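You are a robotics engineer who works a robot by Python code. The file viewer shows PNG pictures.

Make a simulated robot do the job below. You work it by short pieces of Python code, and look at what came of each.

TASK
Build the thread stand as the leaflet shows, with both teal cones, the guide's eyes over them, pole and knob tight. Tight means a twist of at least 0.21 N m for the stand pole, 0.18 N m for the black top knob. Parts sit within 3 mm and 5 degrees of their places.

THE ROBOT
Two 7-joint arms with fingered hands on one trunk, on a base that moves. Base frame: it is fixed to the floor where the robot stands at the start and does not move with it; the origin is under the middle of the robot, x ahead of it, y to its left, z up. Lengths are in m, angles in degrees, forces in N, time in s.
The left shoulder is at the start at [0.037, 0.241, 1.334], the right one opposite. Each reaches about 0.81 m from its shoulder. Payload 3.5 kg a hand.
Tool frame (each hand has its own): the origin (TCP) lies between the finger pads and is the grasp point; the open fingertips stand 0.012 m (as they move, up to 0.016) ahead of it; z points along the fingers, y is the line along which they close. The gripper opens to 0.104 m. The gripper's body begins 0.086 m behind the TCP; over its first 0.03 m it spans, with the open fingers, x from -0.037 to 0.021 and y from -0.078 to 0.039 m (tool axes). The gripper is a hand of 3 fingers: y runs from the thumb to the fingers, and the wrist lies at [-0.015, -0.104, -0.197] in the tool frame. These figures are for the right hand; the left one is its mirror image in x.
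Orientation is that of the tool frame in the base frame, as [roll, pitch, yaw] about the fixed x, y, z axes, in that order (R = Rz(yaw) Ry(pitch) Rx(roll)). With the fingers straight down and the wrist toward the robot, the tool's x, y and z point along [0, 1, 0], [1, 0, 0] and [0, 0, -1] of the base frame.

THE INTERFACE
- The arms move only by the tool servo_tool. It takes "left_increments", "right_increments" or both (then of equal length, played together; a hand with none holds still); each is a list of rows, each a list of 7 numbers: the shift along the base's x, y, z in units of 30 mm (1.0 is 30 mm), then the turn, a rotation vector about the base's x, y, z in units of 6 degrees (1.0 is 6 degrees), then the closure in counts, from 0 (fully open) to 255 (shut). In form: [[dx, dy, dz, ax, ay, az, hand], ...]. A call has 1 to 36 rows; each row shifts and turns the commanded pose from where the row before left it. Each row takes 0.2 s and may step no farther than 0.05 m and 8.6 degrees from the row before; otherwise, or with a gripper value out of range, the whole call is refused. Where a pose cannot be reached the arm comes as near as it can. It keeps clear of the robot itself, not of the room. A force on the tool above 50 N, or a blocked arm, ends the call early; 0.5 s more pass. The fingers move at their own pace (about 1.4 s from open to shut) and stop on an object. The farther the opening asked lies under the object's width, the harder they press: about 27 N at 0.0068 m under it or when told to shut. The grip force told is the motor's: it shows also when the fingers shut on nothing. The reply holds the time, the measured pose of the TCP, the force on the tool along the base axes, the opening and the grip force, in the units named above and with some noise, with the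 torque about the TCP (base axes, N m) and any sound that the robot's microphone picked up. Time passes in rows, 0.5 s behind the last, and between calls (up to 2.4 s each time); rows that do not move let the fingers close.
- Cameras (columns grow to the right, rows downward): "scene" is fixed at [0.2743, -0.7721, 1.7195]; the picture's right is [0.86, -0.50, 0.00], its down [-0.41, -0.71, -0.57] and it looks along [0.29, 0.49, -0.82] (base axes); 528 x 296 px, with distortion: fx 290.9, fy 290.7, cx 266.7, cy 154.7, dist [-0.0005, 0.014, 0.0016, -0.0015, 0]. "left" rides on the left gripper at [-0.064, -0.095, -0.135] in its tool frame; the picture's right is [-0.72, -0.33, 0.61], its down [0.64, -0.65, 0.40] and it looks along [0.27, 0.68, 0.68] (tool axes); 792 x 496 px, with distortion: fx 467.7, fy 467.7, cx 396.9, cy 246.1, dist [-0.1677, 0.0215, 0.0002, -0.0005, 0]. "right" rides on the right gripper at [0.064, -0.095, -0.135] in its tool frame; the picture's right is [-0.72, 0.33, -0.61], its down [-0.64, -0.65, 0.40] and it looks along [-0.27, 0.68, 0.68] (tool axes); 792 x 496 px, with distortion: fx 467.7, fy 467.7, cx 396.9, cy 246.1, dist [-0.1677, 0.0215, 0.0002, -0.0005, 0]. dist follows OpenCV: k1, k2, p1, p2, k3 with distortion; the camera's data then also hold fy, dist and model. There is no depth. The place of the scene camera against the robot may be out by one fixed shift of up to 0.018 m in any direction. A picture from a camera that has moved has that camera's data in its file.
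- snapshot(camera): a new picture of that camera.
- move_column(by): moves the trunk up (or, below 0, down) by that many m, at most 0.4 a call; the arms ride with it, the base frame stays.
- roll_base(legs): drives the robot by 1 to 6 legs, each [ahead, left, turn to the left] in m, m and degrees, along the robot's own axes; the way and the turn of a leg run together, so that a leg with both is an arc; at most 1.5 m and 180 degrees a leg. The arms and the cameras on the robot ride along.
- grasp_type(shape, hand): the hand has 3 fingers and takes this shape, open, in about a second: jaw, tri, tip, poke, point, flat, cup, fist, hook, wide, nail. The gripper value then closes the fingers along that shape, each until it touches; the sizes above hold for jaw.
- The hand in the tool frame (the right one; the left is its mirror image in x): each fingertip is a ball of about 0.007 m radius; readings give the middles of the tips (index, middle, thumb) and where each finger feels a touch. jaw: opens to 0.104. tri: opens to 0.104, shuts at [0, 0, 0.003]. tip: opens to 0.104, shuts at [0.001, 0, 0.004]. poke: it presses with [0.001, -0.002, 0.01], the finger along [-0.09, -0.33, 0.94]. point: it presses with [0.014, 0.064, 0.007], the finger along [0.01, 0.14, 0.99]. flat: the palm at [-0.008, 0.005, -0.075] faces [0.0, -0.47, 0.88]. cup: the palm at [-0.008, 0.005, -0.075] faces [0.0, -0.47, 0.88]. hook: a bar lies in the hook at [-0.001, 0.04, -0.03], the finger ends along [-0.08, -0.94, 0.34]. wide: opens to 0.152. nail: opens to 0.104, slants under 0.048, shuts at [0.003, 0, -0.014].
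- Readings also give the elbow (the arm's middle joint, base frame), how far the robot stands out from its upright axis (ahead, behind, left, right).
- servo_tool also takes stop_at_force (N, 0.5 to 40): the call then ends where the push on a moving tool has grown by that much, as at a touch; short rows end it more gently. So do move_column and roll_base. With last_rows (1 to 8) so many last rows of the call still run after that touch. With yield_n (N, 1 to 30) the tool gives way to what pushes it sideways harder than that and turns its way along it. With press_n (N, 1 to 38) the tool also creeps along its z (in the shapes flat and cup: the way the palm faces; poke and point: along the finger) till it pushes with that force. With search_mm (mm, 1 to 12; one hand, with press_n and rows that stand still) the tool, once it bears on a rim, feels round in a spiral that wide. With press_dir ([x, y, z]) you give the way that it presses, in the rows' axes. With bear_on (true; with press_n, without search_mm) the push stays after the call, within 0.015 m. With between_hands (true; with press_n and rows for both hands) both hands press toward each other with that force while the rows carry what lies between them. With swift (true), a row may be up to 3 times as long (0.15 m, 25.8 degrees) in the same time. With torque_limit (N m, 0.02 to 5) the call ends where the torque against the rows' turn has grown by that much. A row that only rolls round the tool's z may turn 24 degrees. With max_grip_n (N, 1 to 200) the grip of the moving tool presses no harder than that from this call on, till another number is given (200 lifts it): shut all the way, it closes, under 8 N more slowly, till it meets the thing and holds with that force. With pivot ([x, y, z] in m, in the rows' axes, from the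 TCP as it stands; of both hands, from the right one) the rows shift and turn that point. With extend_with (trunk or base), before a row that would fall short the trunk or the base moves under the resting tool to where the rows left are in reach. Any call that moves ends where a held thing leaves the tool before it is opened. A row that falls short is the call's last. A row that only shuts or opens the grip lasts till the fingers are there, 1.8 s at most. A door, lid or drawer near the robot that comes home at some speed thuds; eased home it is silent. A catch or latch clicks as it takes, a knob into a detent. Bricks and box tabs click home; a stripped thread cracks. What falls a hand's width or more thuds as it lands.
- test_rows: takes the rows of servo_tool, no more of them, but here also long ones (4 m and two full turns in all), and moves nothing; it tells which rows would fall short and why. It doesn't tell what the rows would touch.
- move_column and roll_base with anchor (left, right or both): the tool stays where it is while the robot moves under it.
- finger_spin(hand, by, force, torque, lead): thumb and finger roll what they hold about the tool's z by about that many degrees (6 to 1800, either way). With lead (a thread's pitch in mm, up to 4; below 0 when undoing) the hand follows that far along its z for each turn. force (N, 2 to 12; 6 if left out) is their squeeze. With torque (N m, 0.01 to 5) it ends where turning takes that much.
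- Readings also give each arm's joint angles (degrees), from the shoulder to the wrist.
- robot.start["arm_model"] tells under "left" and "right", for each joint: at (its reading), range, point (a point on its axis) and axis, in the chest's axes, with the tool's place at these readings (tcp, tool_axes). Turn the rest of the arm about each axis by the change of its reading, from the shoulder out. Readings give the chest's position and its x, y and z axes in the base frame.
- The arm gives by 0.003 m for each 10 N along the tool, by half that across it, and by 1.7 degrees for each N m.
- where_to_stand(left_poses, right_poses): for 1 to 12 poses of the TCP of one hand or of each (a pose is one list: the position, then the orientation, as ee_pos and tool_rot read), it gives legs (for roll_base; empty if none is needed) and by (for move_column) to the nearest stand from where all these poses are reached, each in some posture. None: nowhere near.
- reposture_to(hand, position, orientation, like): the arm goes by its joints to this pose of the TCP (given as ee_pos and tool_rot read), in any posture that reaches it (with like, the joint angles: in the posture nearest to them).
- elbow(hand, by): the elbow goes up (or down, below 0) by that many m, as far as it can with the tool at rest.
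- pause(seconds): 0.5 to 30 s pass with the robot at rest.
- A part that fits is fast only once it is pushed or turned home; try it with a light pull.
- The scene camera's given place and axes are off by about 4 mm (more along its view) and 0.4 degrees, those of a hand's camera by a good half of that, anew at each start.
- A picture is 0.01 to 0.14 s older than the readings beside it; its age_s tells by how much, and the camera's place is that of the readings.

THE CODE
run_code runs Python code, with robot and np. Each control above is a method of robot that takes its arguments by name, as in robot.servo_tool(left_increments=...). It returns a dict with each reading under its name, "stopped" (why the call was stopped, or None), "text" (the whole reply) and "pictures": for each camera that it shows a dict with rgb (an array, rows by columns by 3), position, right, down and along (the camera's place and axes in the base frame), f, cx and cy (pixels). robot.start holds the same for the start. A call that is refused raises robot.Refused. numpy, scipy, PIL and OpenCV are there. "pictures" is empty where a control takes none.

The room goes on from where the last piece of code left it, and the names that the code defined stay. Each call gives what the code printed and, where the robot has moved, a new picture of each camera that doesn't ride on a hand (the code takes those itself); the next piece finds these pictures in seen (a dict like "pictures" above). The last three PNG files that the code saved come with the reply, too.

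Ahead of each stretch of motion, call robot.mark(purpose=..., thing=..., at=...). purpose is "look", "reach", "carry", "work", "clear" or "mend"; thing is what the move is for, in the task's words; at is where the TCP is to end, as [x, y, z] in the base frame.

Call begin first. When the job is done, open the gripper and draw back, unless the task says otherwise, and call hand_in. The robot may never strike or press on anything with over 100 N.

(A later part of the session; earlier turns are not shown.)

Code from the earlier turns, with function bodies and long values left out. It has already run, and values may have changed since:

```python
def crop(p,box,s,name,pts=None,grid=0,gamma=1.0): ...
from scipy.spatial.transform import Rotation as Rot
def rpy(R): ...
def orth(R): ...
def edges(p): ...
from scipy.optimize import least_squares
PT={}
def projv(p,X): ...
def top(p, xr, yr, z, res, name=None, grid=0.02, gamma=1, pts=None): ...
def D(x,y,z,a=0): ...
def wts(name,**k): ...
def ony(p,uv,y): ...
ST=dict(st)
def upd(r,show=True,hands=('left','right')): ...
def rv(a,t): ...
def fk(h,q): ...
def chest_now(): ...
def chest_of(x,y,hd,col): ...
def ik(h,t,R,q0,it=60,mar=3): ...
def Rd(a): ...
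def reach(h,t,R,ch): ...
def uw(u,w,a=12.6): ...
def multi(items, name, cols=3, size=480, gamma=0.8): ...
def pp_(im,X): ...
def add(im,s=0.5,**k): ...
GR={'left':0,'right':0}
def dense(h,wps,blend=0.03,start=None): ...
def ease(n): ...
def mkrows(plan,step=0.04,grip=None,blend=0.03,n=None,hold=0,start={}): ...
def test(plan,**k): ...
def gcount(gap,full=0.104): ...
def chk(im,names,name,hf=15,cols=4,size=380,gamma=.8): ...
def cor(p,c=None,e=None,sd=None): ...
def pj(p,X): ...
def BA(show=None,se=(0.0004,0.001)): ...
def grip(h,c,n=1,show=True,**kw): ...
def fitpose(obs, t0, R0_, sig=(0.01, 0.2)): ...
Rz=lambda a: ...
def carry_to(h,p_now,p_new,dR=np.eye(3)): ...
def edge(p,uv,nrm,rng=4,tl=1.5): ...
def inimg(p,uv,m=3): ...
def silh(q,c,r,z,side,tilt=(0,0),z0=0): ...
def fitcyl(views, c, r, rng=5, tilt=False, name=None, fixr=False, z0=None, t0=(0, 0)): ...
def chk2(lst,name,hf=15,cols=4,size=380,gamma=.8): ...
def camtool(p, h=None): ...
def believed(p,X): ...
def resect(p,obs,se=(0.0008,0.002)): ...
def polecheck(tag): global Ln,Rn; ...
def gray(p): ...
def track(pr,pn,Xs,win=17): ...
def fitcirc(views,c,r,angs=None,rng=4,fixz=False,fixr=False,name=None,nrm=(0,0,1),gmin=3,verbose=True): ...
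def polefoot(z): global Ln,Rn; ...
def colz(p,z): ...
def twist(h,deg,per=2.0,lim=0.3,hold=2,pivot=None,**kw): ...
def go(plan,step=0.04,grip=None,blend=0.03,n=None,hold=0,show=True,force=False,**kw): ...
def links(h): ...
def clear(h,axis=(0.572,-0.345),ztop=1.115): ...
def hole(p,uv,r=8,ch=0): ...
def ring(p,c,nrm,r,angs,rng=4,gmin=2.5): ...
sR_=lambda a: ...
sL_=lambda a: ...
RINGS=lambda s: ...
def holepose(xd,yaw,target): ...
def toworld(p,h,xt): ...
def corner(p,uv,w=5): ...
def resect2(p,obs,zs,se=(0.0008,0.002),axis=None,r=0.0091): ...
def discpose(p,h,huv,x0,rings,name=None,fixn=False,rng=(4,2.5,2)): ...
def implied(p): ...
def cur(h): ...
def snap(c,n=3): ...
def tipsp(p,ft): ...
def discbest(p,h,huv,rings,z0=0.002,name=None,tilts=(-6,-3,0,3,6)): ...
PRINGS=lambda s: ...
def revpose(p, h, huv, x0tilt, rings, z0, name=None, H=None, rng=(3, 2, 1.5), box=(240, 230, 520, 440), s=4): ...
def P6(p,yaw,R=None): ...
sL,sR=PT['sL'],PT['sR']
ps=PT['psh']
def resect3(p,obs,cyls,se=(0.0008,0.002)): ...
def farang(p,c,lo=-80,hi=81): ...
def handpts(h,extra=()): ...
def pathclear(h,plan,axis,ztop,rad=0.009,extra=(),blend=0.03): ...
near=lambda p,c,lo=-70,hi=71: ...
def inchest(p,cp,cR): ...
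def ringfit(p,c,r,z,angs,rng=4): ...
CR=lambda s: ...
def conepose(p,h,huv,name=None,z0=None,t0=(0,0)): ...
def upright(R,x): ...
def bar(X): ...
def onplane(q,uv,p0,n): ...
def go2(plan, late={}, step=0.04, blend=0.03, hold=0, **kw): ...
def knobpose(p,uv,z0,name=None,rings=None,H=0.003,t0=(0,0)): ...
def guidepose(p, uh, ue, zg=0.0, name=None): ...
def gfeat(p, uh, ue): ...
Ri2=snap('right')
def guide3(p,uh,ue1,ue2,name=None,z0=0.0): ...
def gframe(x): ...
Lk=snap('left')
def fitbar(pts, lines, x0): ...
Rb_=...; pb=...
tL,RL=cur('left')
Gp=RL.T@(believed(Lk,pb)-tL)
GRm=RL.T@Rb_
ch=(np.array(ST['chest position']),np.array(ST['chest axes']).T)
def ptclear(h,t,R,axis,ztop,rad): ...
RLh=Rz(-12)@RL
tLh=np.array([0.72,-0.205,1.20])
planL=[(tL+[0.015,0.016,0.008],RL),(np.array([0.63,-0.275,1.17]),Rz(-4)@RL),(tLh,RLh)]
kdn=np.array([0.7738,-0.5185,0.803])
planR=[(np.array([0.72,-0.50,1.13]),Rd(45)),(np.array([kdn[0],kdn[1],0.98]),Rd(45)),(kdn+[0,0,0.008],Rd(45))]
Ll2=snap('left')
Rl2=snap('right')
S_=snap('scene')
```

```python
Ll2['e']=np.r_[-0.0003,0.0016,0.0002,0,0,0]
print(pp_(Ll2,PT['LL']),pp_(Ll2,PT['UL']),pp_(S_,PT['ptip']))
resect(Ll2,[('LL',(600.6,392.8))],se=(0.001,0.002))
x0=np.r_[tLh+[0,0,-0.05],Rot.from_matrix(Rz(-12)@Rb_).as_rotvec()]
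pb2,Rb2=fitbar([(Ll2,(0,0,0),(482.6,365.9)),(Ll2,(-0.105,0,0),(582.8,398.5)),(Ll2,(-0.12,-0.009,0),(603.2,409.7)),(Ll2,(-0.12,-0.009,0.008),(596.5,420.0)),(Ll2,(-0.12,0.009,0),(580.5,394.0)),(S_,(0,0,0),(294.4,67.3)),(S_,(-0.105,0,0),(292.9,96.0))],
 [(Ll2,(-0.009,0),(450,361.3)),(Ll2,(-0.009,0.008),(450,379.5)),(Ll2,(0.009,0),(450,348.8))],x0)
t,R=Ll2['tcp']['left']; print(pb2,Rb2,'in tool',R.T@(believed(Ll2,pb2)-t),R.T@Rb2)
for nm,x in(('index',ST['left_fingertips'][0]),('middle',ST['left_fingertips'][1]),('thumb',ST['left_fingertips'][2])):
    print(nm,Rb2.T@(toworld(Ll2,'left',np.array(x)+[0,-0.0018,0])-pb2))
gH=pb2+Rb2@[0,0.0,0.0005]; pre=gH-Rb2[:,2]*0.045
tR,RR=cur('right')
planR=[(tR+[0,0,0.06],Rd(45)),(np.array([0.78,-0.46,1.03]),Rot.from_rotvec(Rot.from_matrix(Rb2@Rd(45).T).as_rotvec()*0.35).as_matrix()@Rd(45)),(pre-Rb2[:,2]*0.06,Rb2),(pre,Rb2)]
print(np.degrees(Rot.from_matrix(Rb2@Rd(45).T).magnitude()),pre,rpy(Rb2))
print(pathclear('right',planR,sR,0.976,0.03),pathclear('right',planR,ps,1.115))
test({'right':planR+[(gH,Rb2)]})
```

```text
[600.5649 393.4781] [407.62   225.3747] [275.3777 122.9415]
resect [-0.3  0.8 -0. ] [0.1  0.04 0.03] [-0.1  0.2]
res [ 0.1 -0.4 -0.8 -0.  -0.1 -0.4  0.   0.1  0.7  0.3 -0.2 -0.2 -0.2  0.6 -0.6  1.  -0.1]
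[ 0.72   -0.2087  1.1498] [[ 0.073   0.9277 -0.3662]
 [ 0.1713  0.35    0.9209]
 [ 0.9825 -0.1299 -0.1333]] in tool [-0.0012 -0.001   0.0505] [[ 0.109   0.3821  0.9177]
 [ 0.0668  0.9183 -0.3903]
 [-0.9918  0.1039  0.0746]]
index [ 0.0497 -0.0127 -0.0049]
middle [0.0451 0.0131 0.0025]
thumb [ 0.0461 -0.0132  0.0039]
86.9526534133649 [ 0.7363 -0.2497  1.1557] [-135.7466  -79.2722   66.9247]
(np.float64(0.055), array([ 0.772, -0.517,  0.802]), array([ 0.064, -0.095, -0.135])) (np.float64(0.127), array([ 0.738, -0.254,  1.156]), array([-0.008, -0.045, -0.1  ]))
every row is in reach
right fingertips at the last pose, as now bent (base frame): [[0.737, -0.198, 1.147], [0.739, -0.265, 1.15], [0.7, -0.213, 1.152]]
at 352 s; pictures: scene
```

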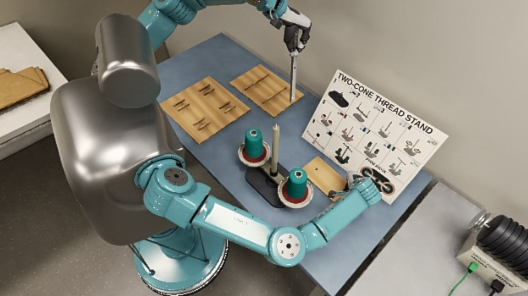

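```python
robot.mark(purpose='mend',thing='guide (take it at its middle with the right hand)',at=[float(v) for v in gH])
grip('right',gcount(0.042),1,show=False)
r=go({'right':planR},step=0.045,blend=0.04)
print(clear('right'),clear('right',axis=sR[:2],ztop=0.976))
r=upd(robot.grasp_type(shape='jaw',hand='right')); GR['right']=0
Lm2=snap('left'); Rm2=snap('right')
crop(Rm2,(0,0,792,496),1.7,'a.png',grid=50,gamma=.8); crop(Lm2,(300,200,792,496),2.6,'b.png',grid=20,gamma=.8)
```

```text
t 356.6 stopped None
  ! left_touch: [-, [0.012, 0.0103, 0.0063], [0.0019, -0.0055, 0.0014]]
  right [0.7365, -0.2517, 1.1559] [-135.0, -79.0, 66.5] F [-0.2, 0.5, 0.1]  T [0.01, 0.0, -0.02] gap 0.0421 0.0 q [81.2, 40.2, -40.8, 82.1, 119.9, -60.3, 46.9] el [0.4857, -0.5724, 1.0495]
(np.float64(0.172), array([ 0.6309, -0.5058,  1.1324])) (np.float64(0.149), array([ 0.5662, -0.5333,  1.0944]))
t 357.5 stopped None
  ! left_touch: [-, [0.0105, 0.0118, 0.0063], [0.0028, -0.0068, 0.0026]]
  left [0.7219, -0.2046, 1.2015] [180.0, 3.8, 88.6] F [-0.4, 0.1, -0.8]  T [-0.03, 0.01, 0.0] gap 0.0 27.2 q [139.2, -3.1, -89.6, 55.4, 92.3, -86.7, 58.8] el [0.4815, 0.0472, 1.2933]
  right [0.7364, -0.2515, 1.1556] [-135.1, -79.1, 66.1] F [-0.1, -0.2, 0.4]  T [0.0, 0.02, -0.02] gap 0.0941 0.0 q [81.1, 40.5, -40.9, 82.8, 119.5, -59.7, 47.4] el [0.4852, -0.5731, 1.0481]
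at 358 s; pictures: scene, a.png, b.png
```

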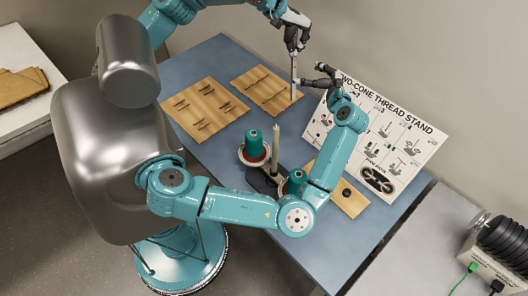

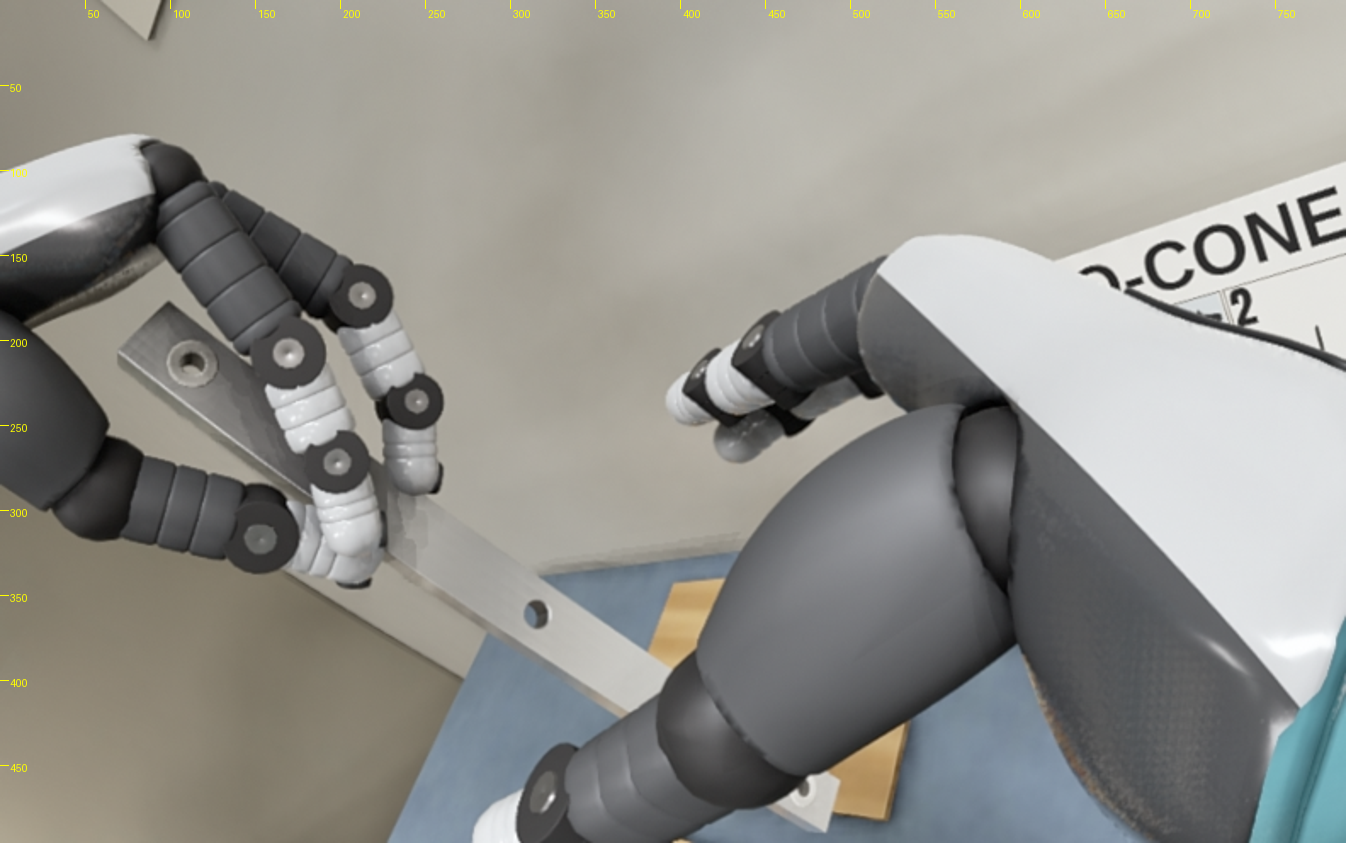

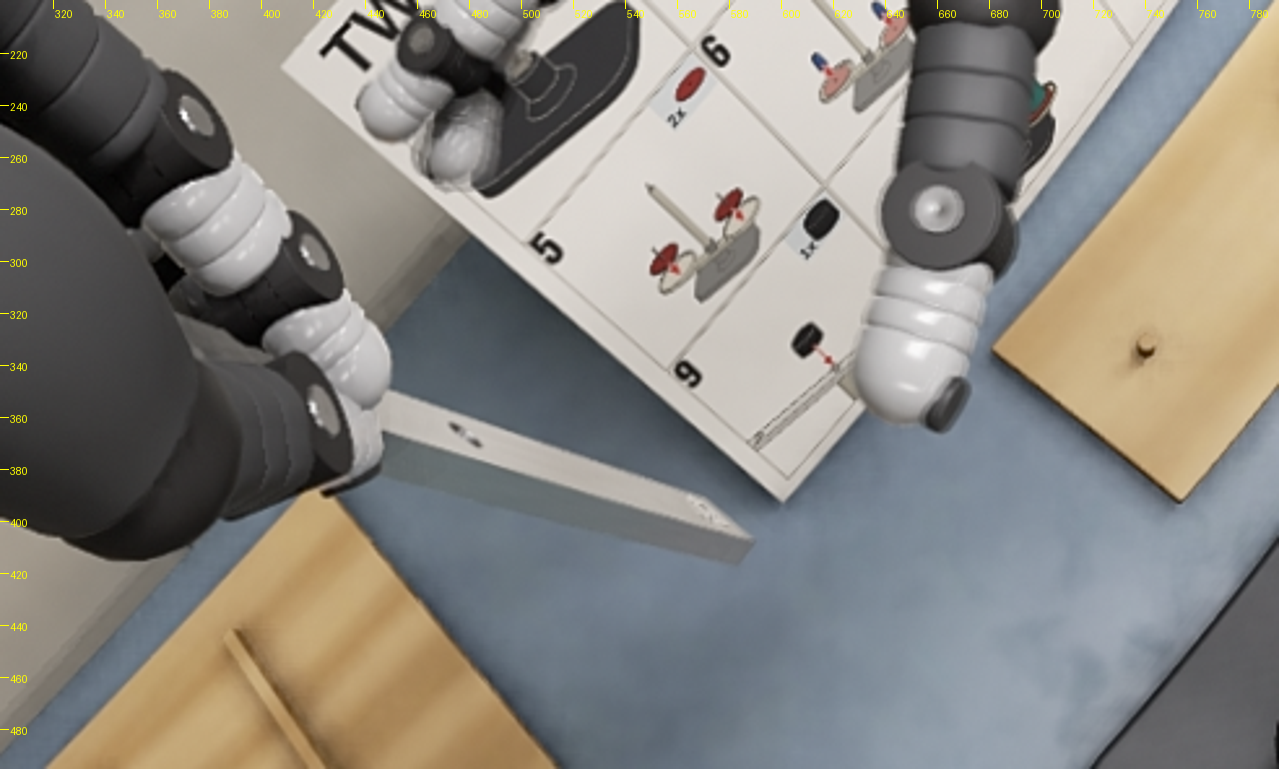

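```python
def toolcam(p,h):
    t,R=p['tcp'][h]; q=dict(camtool(p)); q['position']=R.T@(q['position']-t); q['R']=q['R']@R; q['right'],q['down'],q['along']=q['R']; return q
def barfit(p,q,pts,x0,spans,name=None,circ=(0,0.105),box=(40,150,540,496),s=2.8,bottom=True):
    def W(x,P): return x[:3]+Rot.from_rotvec(x[3:]).as_matrix()@np.array(P,float)
    x=np.array(x0,float)
    if pts: x=least_squares(lambda x:np.r_[np.concatenate([pj(q,W(x,P))-uv for P,uv in pts]),(x[3:]-x0[3:])/0.1],x,x_scale=.01).x
    F=[]
    for c in circ:
        r=0.00385 if c==0 else 0.0027
        F+=[((c+r*np.cos(a),r*np.sin(a),0),(-np.sin(a),np.cos(a),0),1.0) for a in np.radians(np.arange(0,360,20))]
    for (y,z),xs in spans: F+=[((k,y,z),(1,0,0),1.0) for k in xs]
    for rg in(3,2,1.5):
        E=[]
        for P_,T,w in F:
            uv=pj(q,W(x,P_)); tn=pj(q,W(x,np.array(P_)+1e-4*np.array(T)))-uv; tn/=np.linalg.norm(tn); n_=np.array([-tn[1],tn[0]])
            if not inimg(p,uv): continue
            e,g=edge(p,uv,n_,rg,tl=1)
            if g>2: E.append((P_,n_,e,w))
        s_=least_squares(lambda y:np.r_[[w*(pj(q,W(y,P_))-e)@n_ for P_,n_,e,w in E],np.concatenate([pj(q,W(y,P))-uv for P,uv in pts]) if pts else []],x,x_scale=.001,loss='soft_l1',f_scale=.4); x=s_.x
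    print('bar',x[:3],'rotvec deg',np.degrees(x[3:]).round(2),'n',len(E),'med %.2f'%np.median(np.abs(s_.fun[:len(E)])),'pts',s_.fun[len(E):].round(1))
    if name: crop(p,box,s,name,pts=np.array([e[2] for e in E]),gamma=.9)
    return x
multi([(Rm2,(316,361),25,None),(Rm2,(100,205),40,None),(Rm2,(477,470),25,None)],'a.png',cols=3,size=500,gamma=.9)
qR=toolcam(Rm2,'right'); mid=np.arange(-0.03,0.033,0.005)
xh=barfit(Rm2,qR,[((0,0,0),(316,361)),((0.105,0,0),(112,212.5)),((-0.105,0,0),(473,465))],np.r_[0,0,0.045,0,0,0],[((0.009,0),mid),((-0.009,0),np.r_[mid,np.arange(0.08,0.118,0.005)]),((-0.009,0.008),mid)],'b.png')
x0=np.r_[pb2,Rot.from_matrix(Rb2).as_rotvec()]; crop(Lm2,(430,335,620,430),8,'c.png',grid=10,gamma=.9)
```

```text
bar [0.0014 0.0024 0.0483] rotvec deg [-6.03  0.26 -2.75] n 83 med 0.27 pts [-0.5 -0.2  0.4  0.9 -0.2 -1.7]
at 358 s; pictures: a.png, b.png, c.png
```

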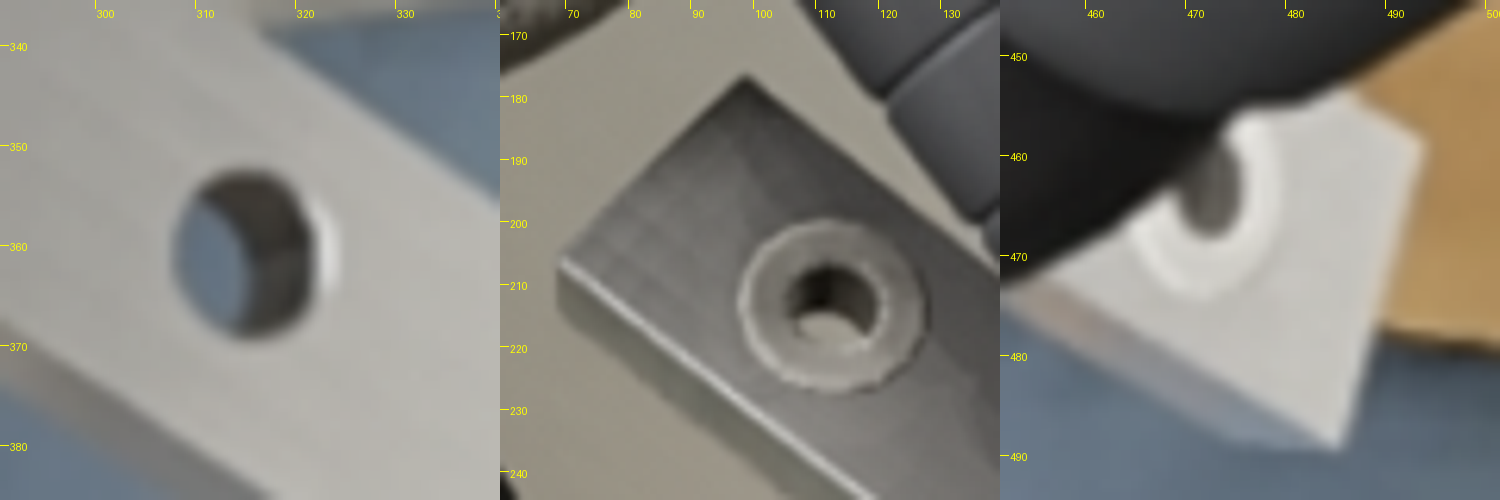

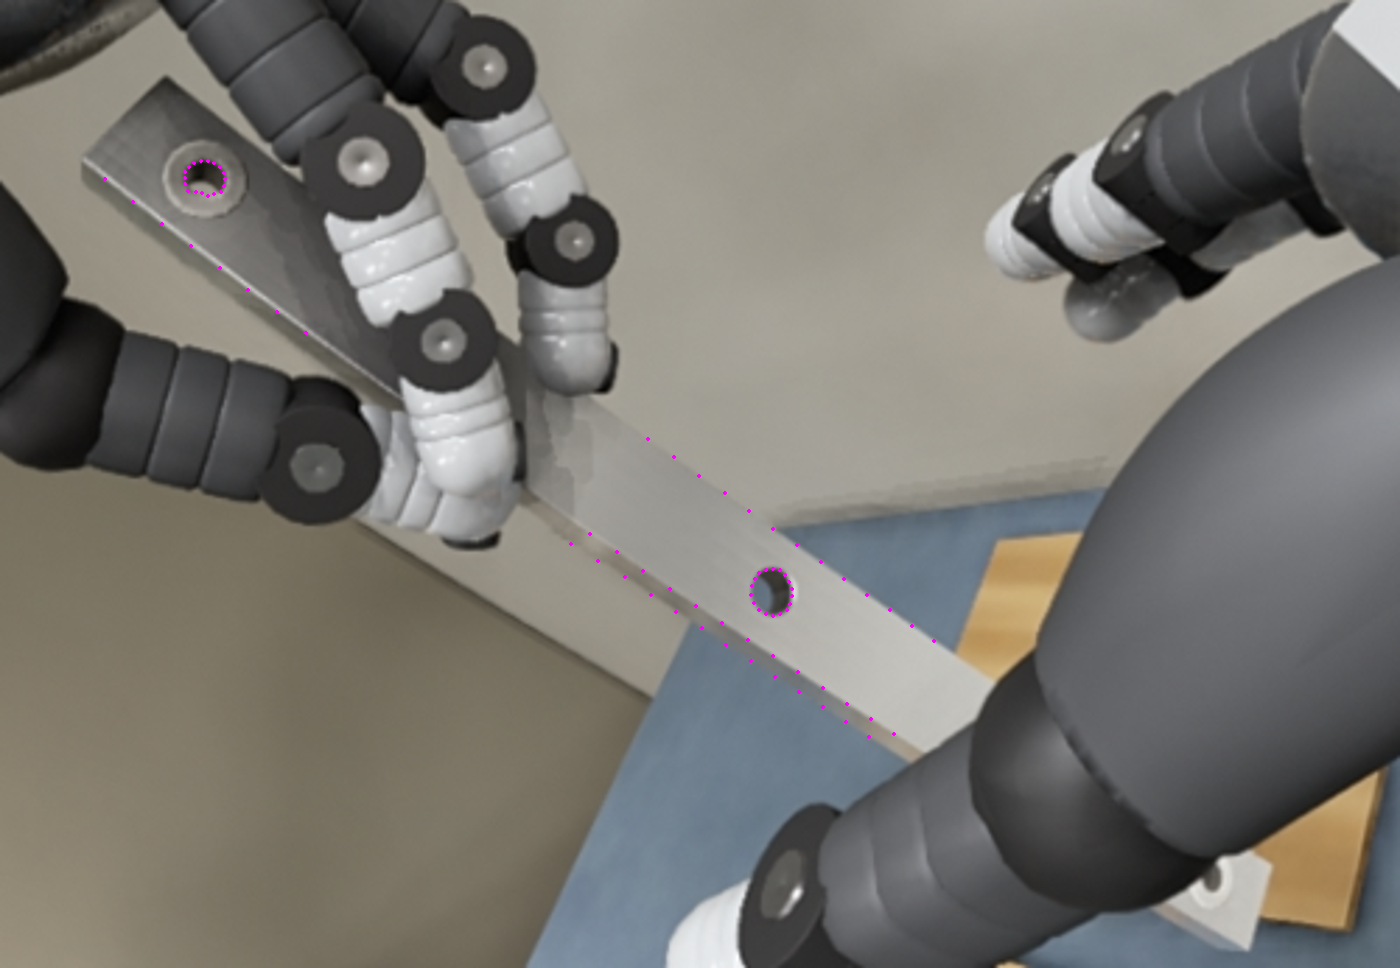

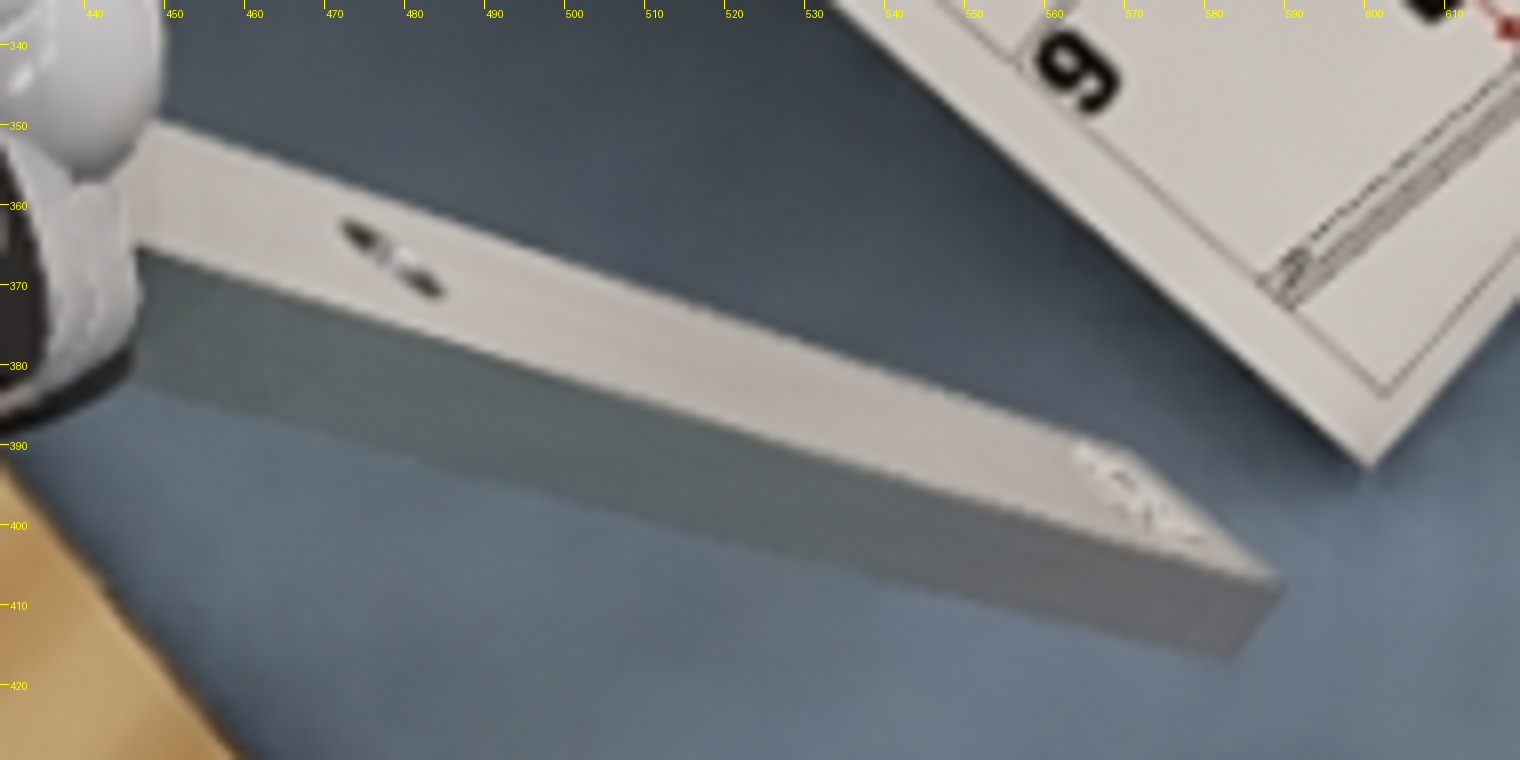

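```python
xh=barfit(Rm2,qR,[((0,0,0),(315.5,361)),((0.105,0,0),(112.7,213.3)),((-0.105,0,0),(472.5,463.3)),((0.12,0.009,0),(98.7,176.2)),((0.12,-0.009,0),(68.7,206.2)),((-0.12,0.009,0),(494,459)),((-0.12,-0.009,0),(485.7,489.6))],xh,[((0.009,0),mid),((-0.009,0),np.r_[mid,np.arange(0.08,0.118,0.005)]),((-0.009,0.008),mid)],None,circ=(0,))
Lm2['e']=Ll2['e']
pb3,Rb3=fitbar([(Lm2,(0,0,0),(478.5,366.7)),(Lm2,(-0.105,0,0),(571.3,396.0)),(Lm2,(-0.12,-0.009,0),(590.5,407.3)),(Lm2,(-0.12,-0.009,0.008),(583.5,417.0)),(Lm2,(-0.12,0.009,0),(570.5,390.5))],
 [(Lm2,(-0.009,0),(450,365.8)),(Lm2,(-0.009,0.008),(450,383.2)),(Lm2,(0.009,0),(450,349.5))],x0)
t,R=Rm2['tcp']['right']; print('left-camera view',R.T@(pb3-t),np.degrees(Rot.from_matrix(R.T@Rb3).as_rotvec()))
Rg_=R@Rot.from_rotvec(xh[3:]+np.radians([-1.5,0,0])).as_matrix()
gH=t+R@xh[:3]-Rg_@np.array([0.0,-0.0015,-0.0005]); print(gH,rpy(Rg_))
r=go({'right':[(gH-Rg_[:,2]*0.02,Rg_),(gH,Rg_)]},step=0.012,blend=0.01,grip={'right':gcount(0.034)})
Rn4=snap('right'); Ln4=snap('left')
crop(Rn4,(0,0,792,496),1.7,'a.png',grid=50,gamma=.9); crop(Ln4,(380,260,660,460),4.5,'b.png',grid=20,gamma=.9)
```

```text
bar [0.0011 0.0029 0.0492] rotvec deg [-6.    0.27 -2.79] n 65 med 0.19 pts [-0.1 -0.2  0.5  1.  -0.4 -0.5 -0.   0.  -0.7  0.2  0.3 -0.5  0.1  0. ]
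res [ 0.1 -0.2 -0.2 -0.1  0.1 -0.  -0.2 -0.   0.3  0.1 -0.2  0.2  0.1]
left-camera view [-0.0049  0.0074  0.0499] [-5.4063  0.4479 -2.1531]
[ 0.7223 -0.2051  1.1489] [-155.1792  -80.904    78.9239]
t 362.3 stopped None
  ! left_touch: [-, [0.0101, 0.0098, 0.006], [0.0018, -0.0074, 0.0028]]
  right [0.7238, -0.2035, 1.1489] [-153.2, -81.2, 77.1] F [0.2, -0.5, -0.6]  T [0.0, -0.01, -0.01] gap 0.0333 0.1 q [79.0, 42.0, -45.5, 97.5, 105.9, -43.2, 61.3] el [0.4784, -0.5761, 1.0398]
at 362 s; pictures: scene, a.png, b.png
```

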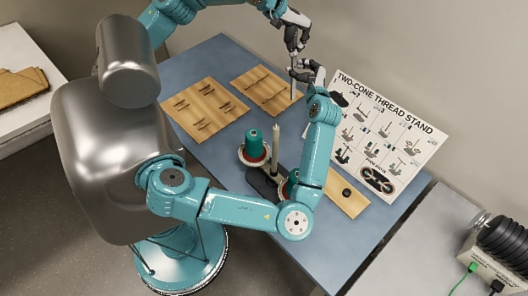

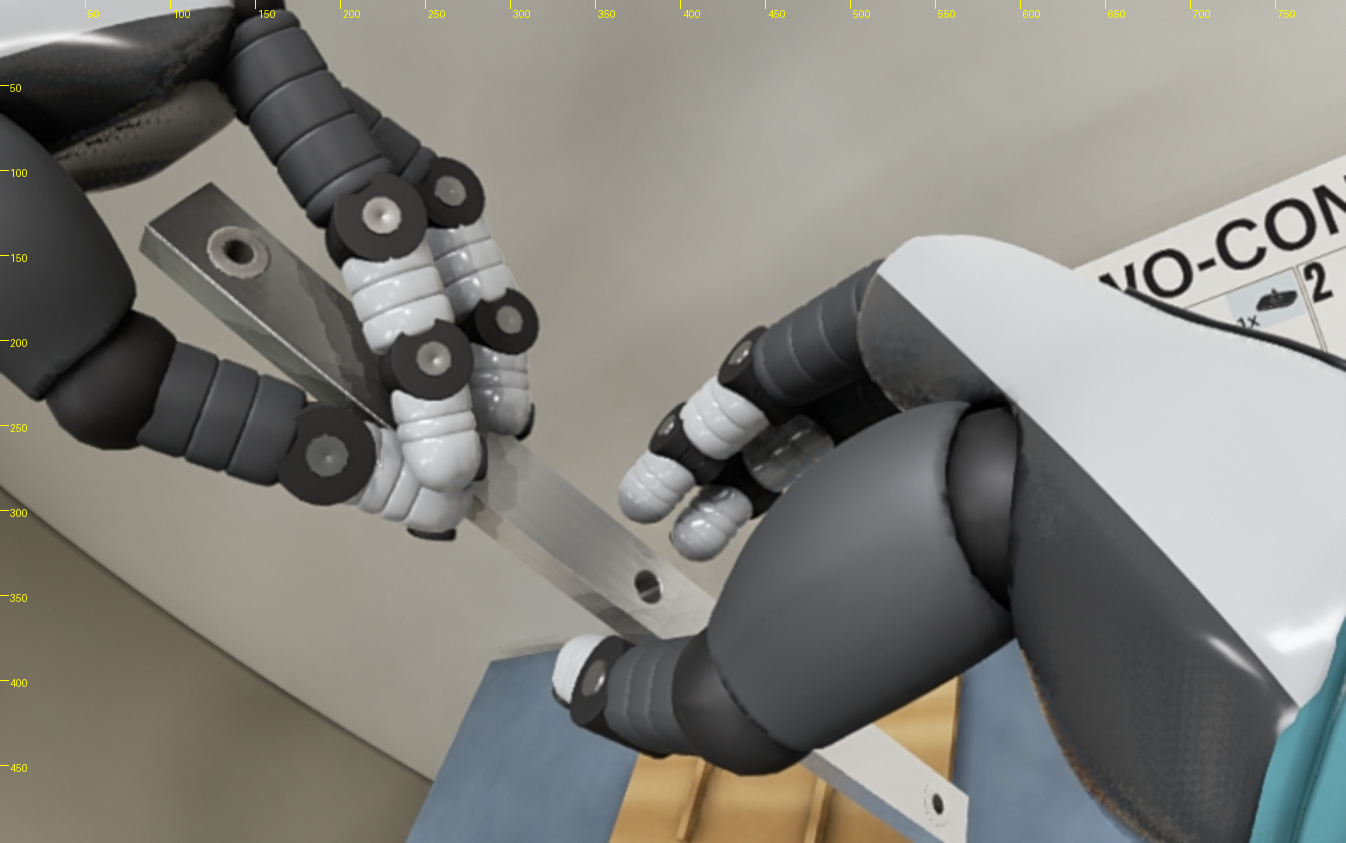

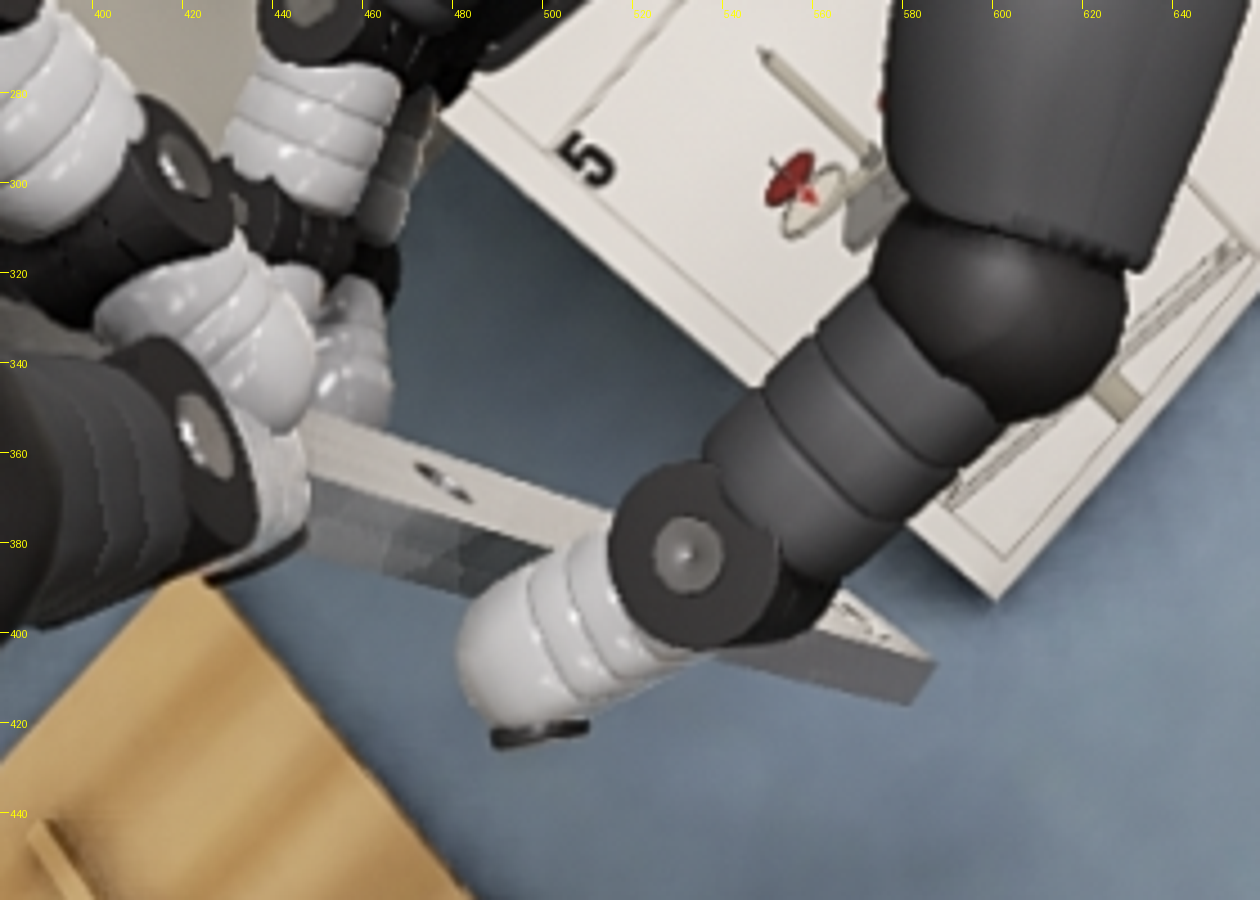

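```python
multi([(Rn4,(381,345),20,None),(Rn4,(120,135),45,None),(Rn4,(555,473),22,None)],'a.png',cols=3,size=500,gamma=.9)
qR=toolcam(Rn4,'right'); mid2=np.arange(-0.005,0.033,0.004)
xh=barfit(Rn4,qR,[((0,0,0),(381,345)),((0.105,0,0),(140.3,148.3)),((-0.105,0,0),(551.5,473.3)),((0.12,0.009,0),(124,107)),((0.12,-0.009,0),(86.5,132.5))],np.r_[0,0,0.0,0,0,0],[((0.009,0),mid2),((-0.009,0),np.r_[mid2[2:],np.arange(0.08,0.118,0.005)]),((-0.009,0.008),mid2[2:])],'b.png',circ=(0,-0.105),box=(60,80,600,496),s=2.5)
print(ST['right_fingertips'])
```

```text
bar [-0.0007 -0.0027 -0.0014] rotvec deg [ 6.54 -0.11 -0.54] n 70 med 0.25 pts [ 0.2 -0.5  1.   0.7 -0.1 -0.4  0.5  0.  -0.3 -1.6]
[[0.0057, 0.0243, 0.0038], [-0.0109, 0.0233, 0.0045], [0.0, -0.0238, 0.0034]]
at 362 s; pictures: a.png, b.png
```

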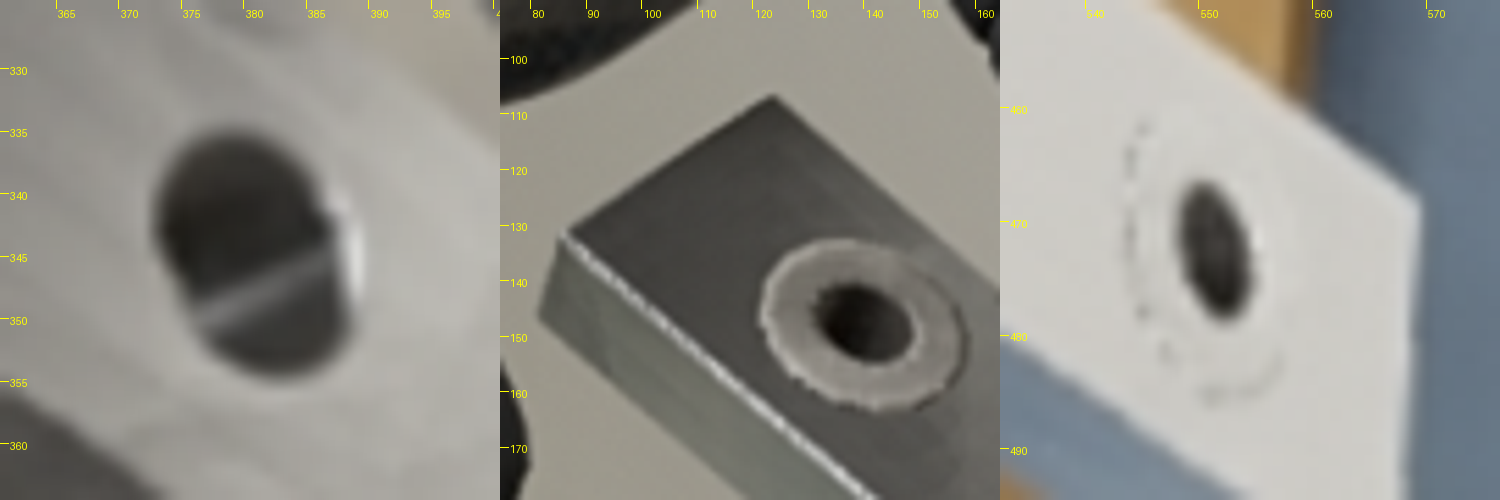

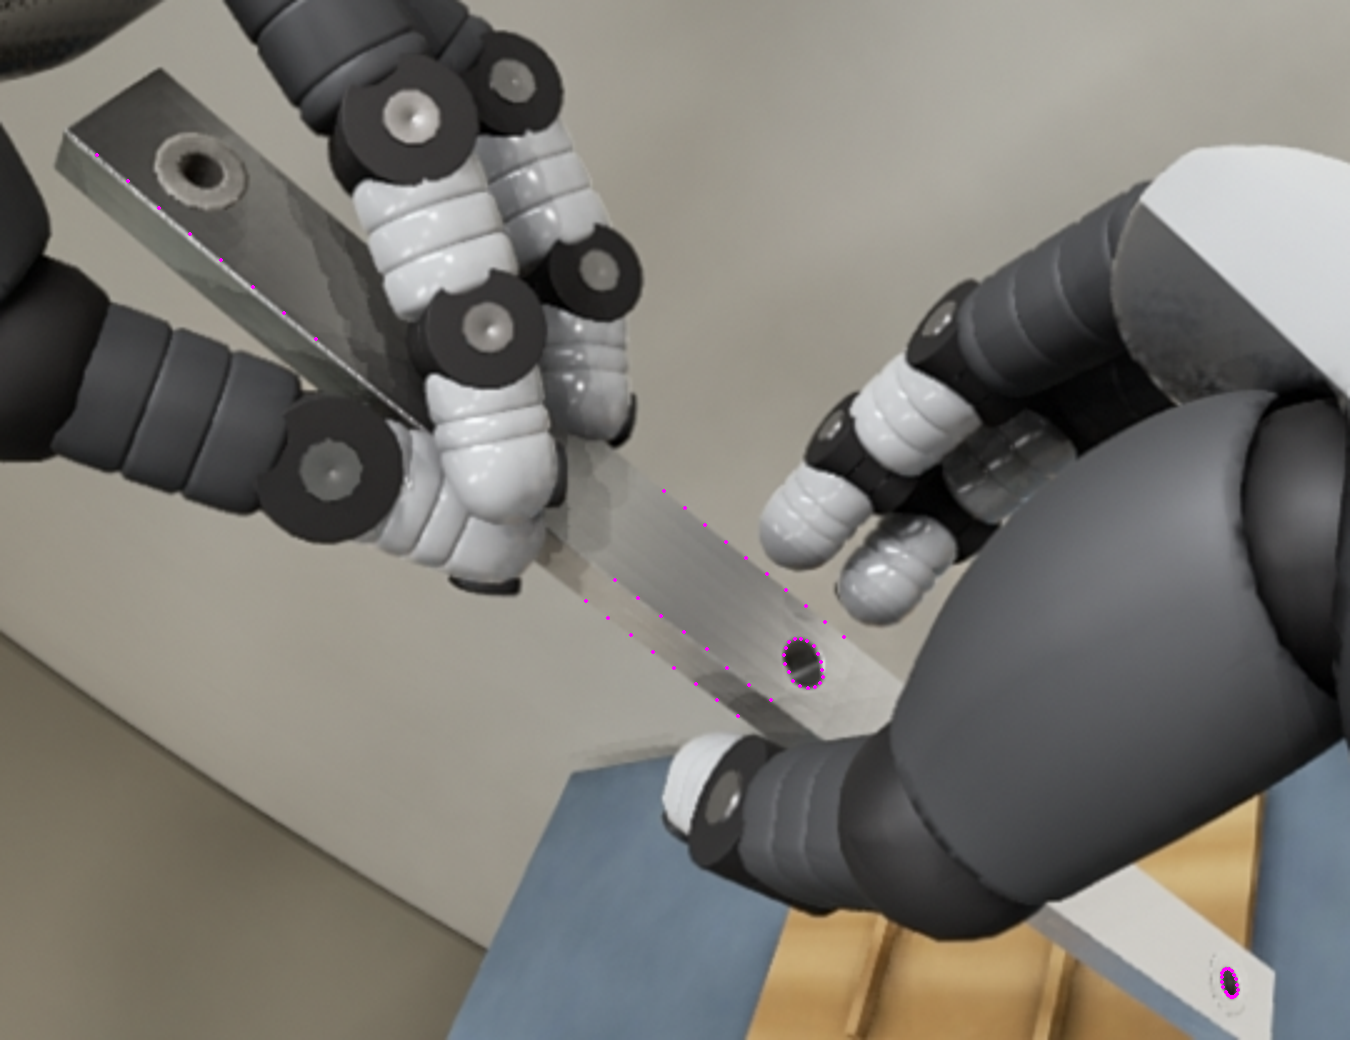

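```python
t,R=cur('right'); rvv=R@np.array([4.0,0,0])/6; sh=R@np.array([-0.0005,-0.0008,0.0])/0.03
GR['right']=255
rows=[[*map(float,sh),*map(float,rvv),gcount(0.034)],[0,0,0,0,0,0,255.],[0,0,0,0,0,0,255.]]
r=upd(robot.servo_tool(right_increments=rows,max_grip_n=16))
print(r['right_fingertips'])
Ro4=snap('right'); Lo4=snap('left')
crop(Ro4,(60,60,620,496),2.4,'a.png',grid=20,gamma=.9); crop(Lo4,(380,260,660,460),4.5,'b.png',grid=20,gamma=.9)
```

```text
t 364.0 stopped None
  ! left_touch: [-, [0.0103, 0.0105, 0.005], [0.0018, -0.0069, 0.0022]]
  ! right_touch: [[0.0058, 0.0072, 0.0032], [-0.0112, 0.0072, 0.0045], [0.0005, -0.0115, 0.0024]]
  left [0.722, -0.2045, 1.2014] [-179.9, 3.8, 88.6] F [0.0, -0.1, -0.7] [-0.35, -0.1, -0.95] T [0.02, 0.03, -0.02] gap 0.0 27.1 q [139.1, -3.1, -89.6, 55.4, 92.3, -86.7, 58.8] el [0.4815, 0.0472, 1.2933]
  right [0.7242, -0.2043, 1.1478] [-151.3, -81.2, 79.2] F [-0.8, 0.0, 0.7] [0.42, -0.22, 0.06] T [-0.02, -0.05, 0.02] gap 0.0137 15.6 q [78.6, 39.7, -43.6, 93.3, 111.2, -47.8, 54.6] el [0.4842, -0.566, 1.0363]
[[0.0056, 0.0115, 0.0032], [-0.0114, 0.0118, 0.004], [-0.0002, -0.0161, 0.0038]]
at 364 s; pictures: scene, a.png, b.png
```

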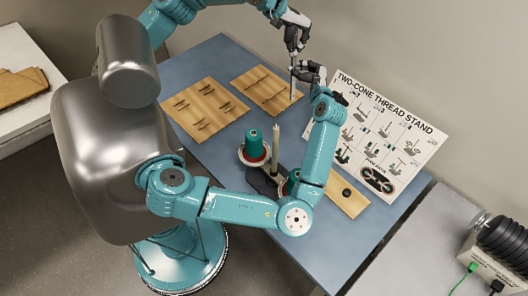

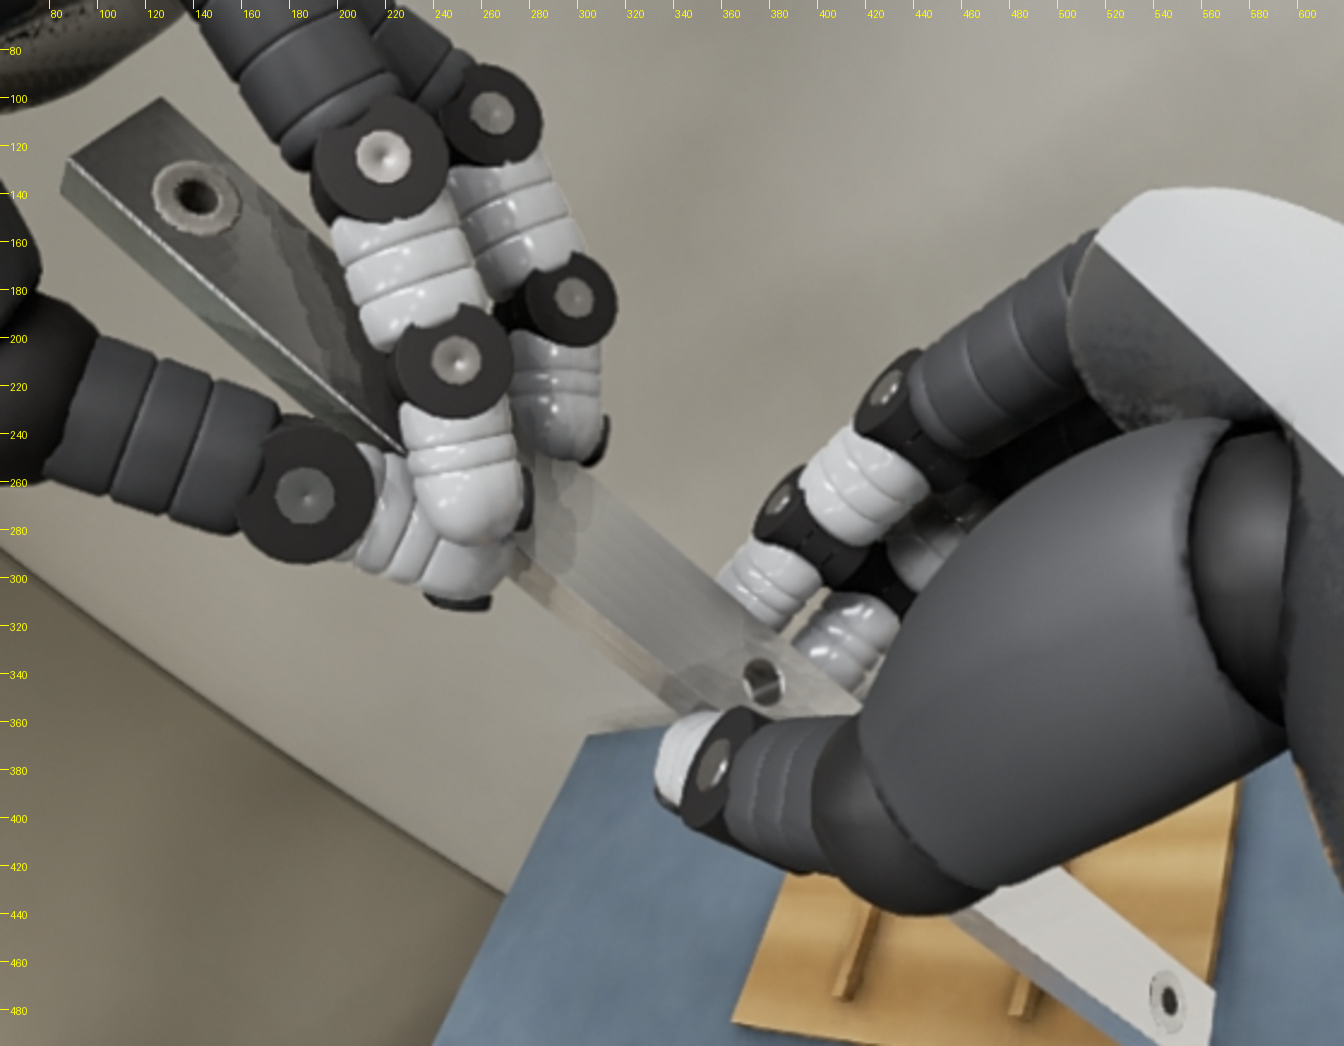

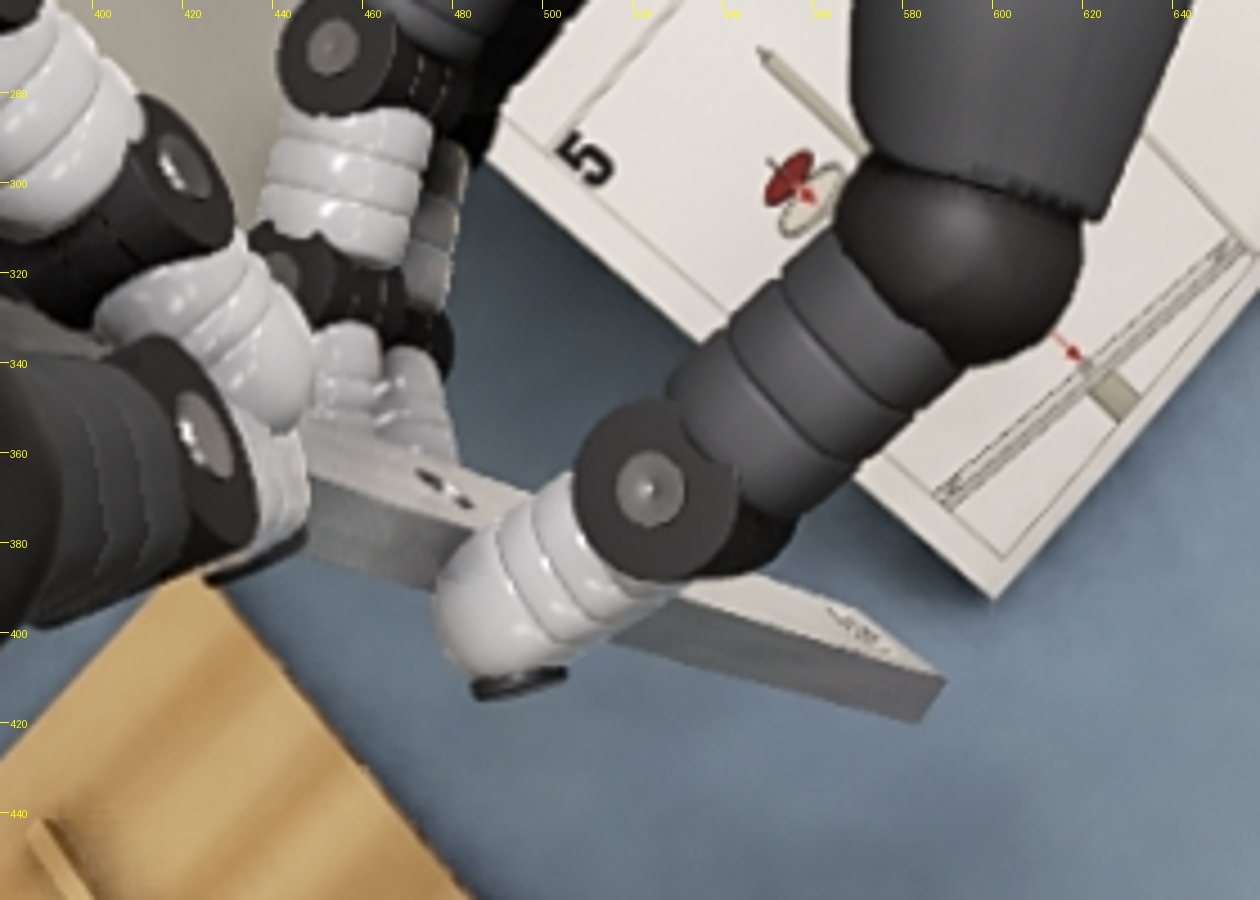

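```python
robot.mark(purpose='mend',thing='guide (left hand lets go after the handover)',at=[0.722,-0.204,1.2])
r=grip('left',gcount(0.05,0.152),1); print(r['right_fingertips'],r['right_grasp_force'])
Rp4=snap('right'); qR=toolcam(Rp4,'right')
crop(Rp4,(60,60,620,496),2.4,'a.png',grid=20,gamma=.9)
```

```text
t 365.6 stopped None
  ! right_touch: [[0.0057, 0.0083, 0.0028], [-0.0099, 0.0065, 0.0039], [0.0004, -0.0099, 0.0025]]
  left [0.7219, -0.2045, 1.2018] [180.0, 3.8, 88.6] F [0.5, 0.2, -1.5] [0.01, 0.02, -0.1] T [0.01, 0.01, -0.04] gap 0.0491 0.0 q [139.2, -3.2, -89.6, 55.4, 92.3, -86.7, 58.8] el [0.4815, 0.0472, 1.2933]
[[0.006, 0.0114, 0.0046], [-0.0114, 0.0118, 0.004], [0.0006, -0.0146, 0.0036]] 16.0
at 366 s; pictures: scene, a.png
```

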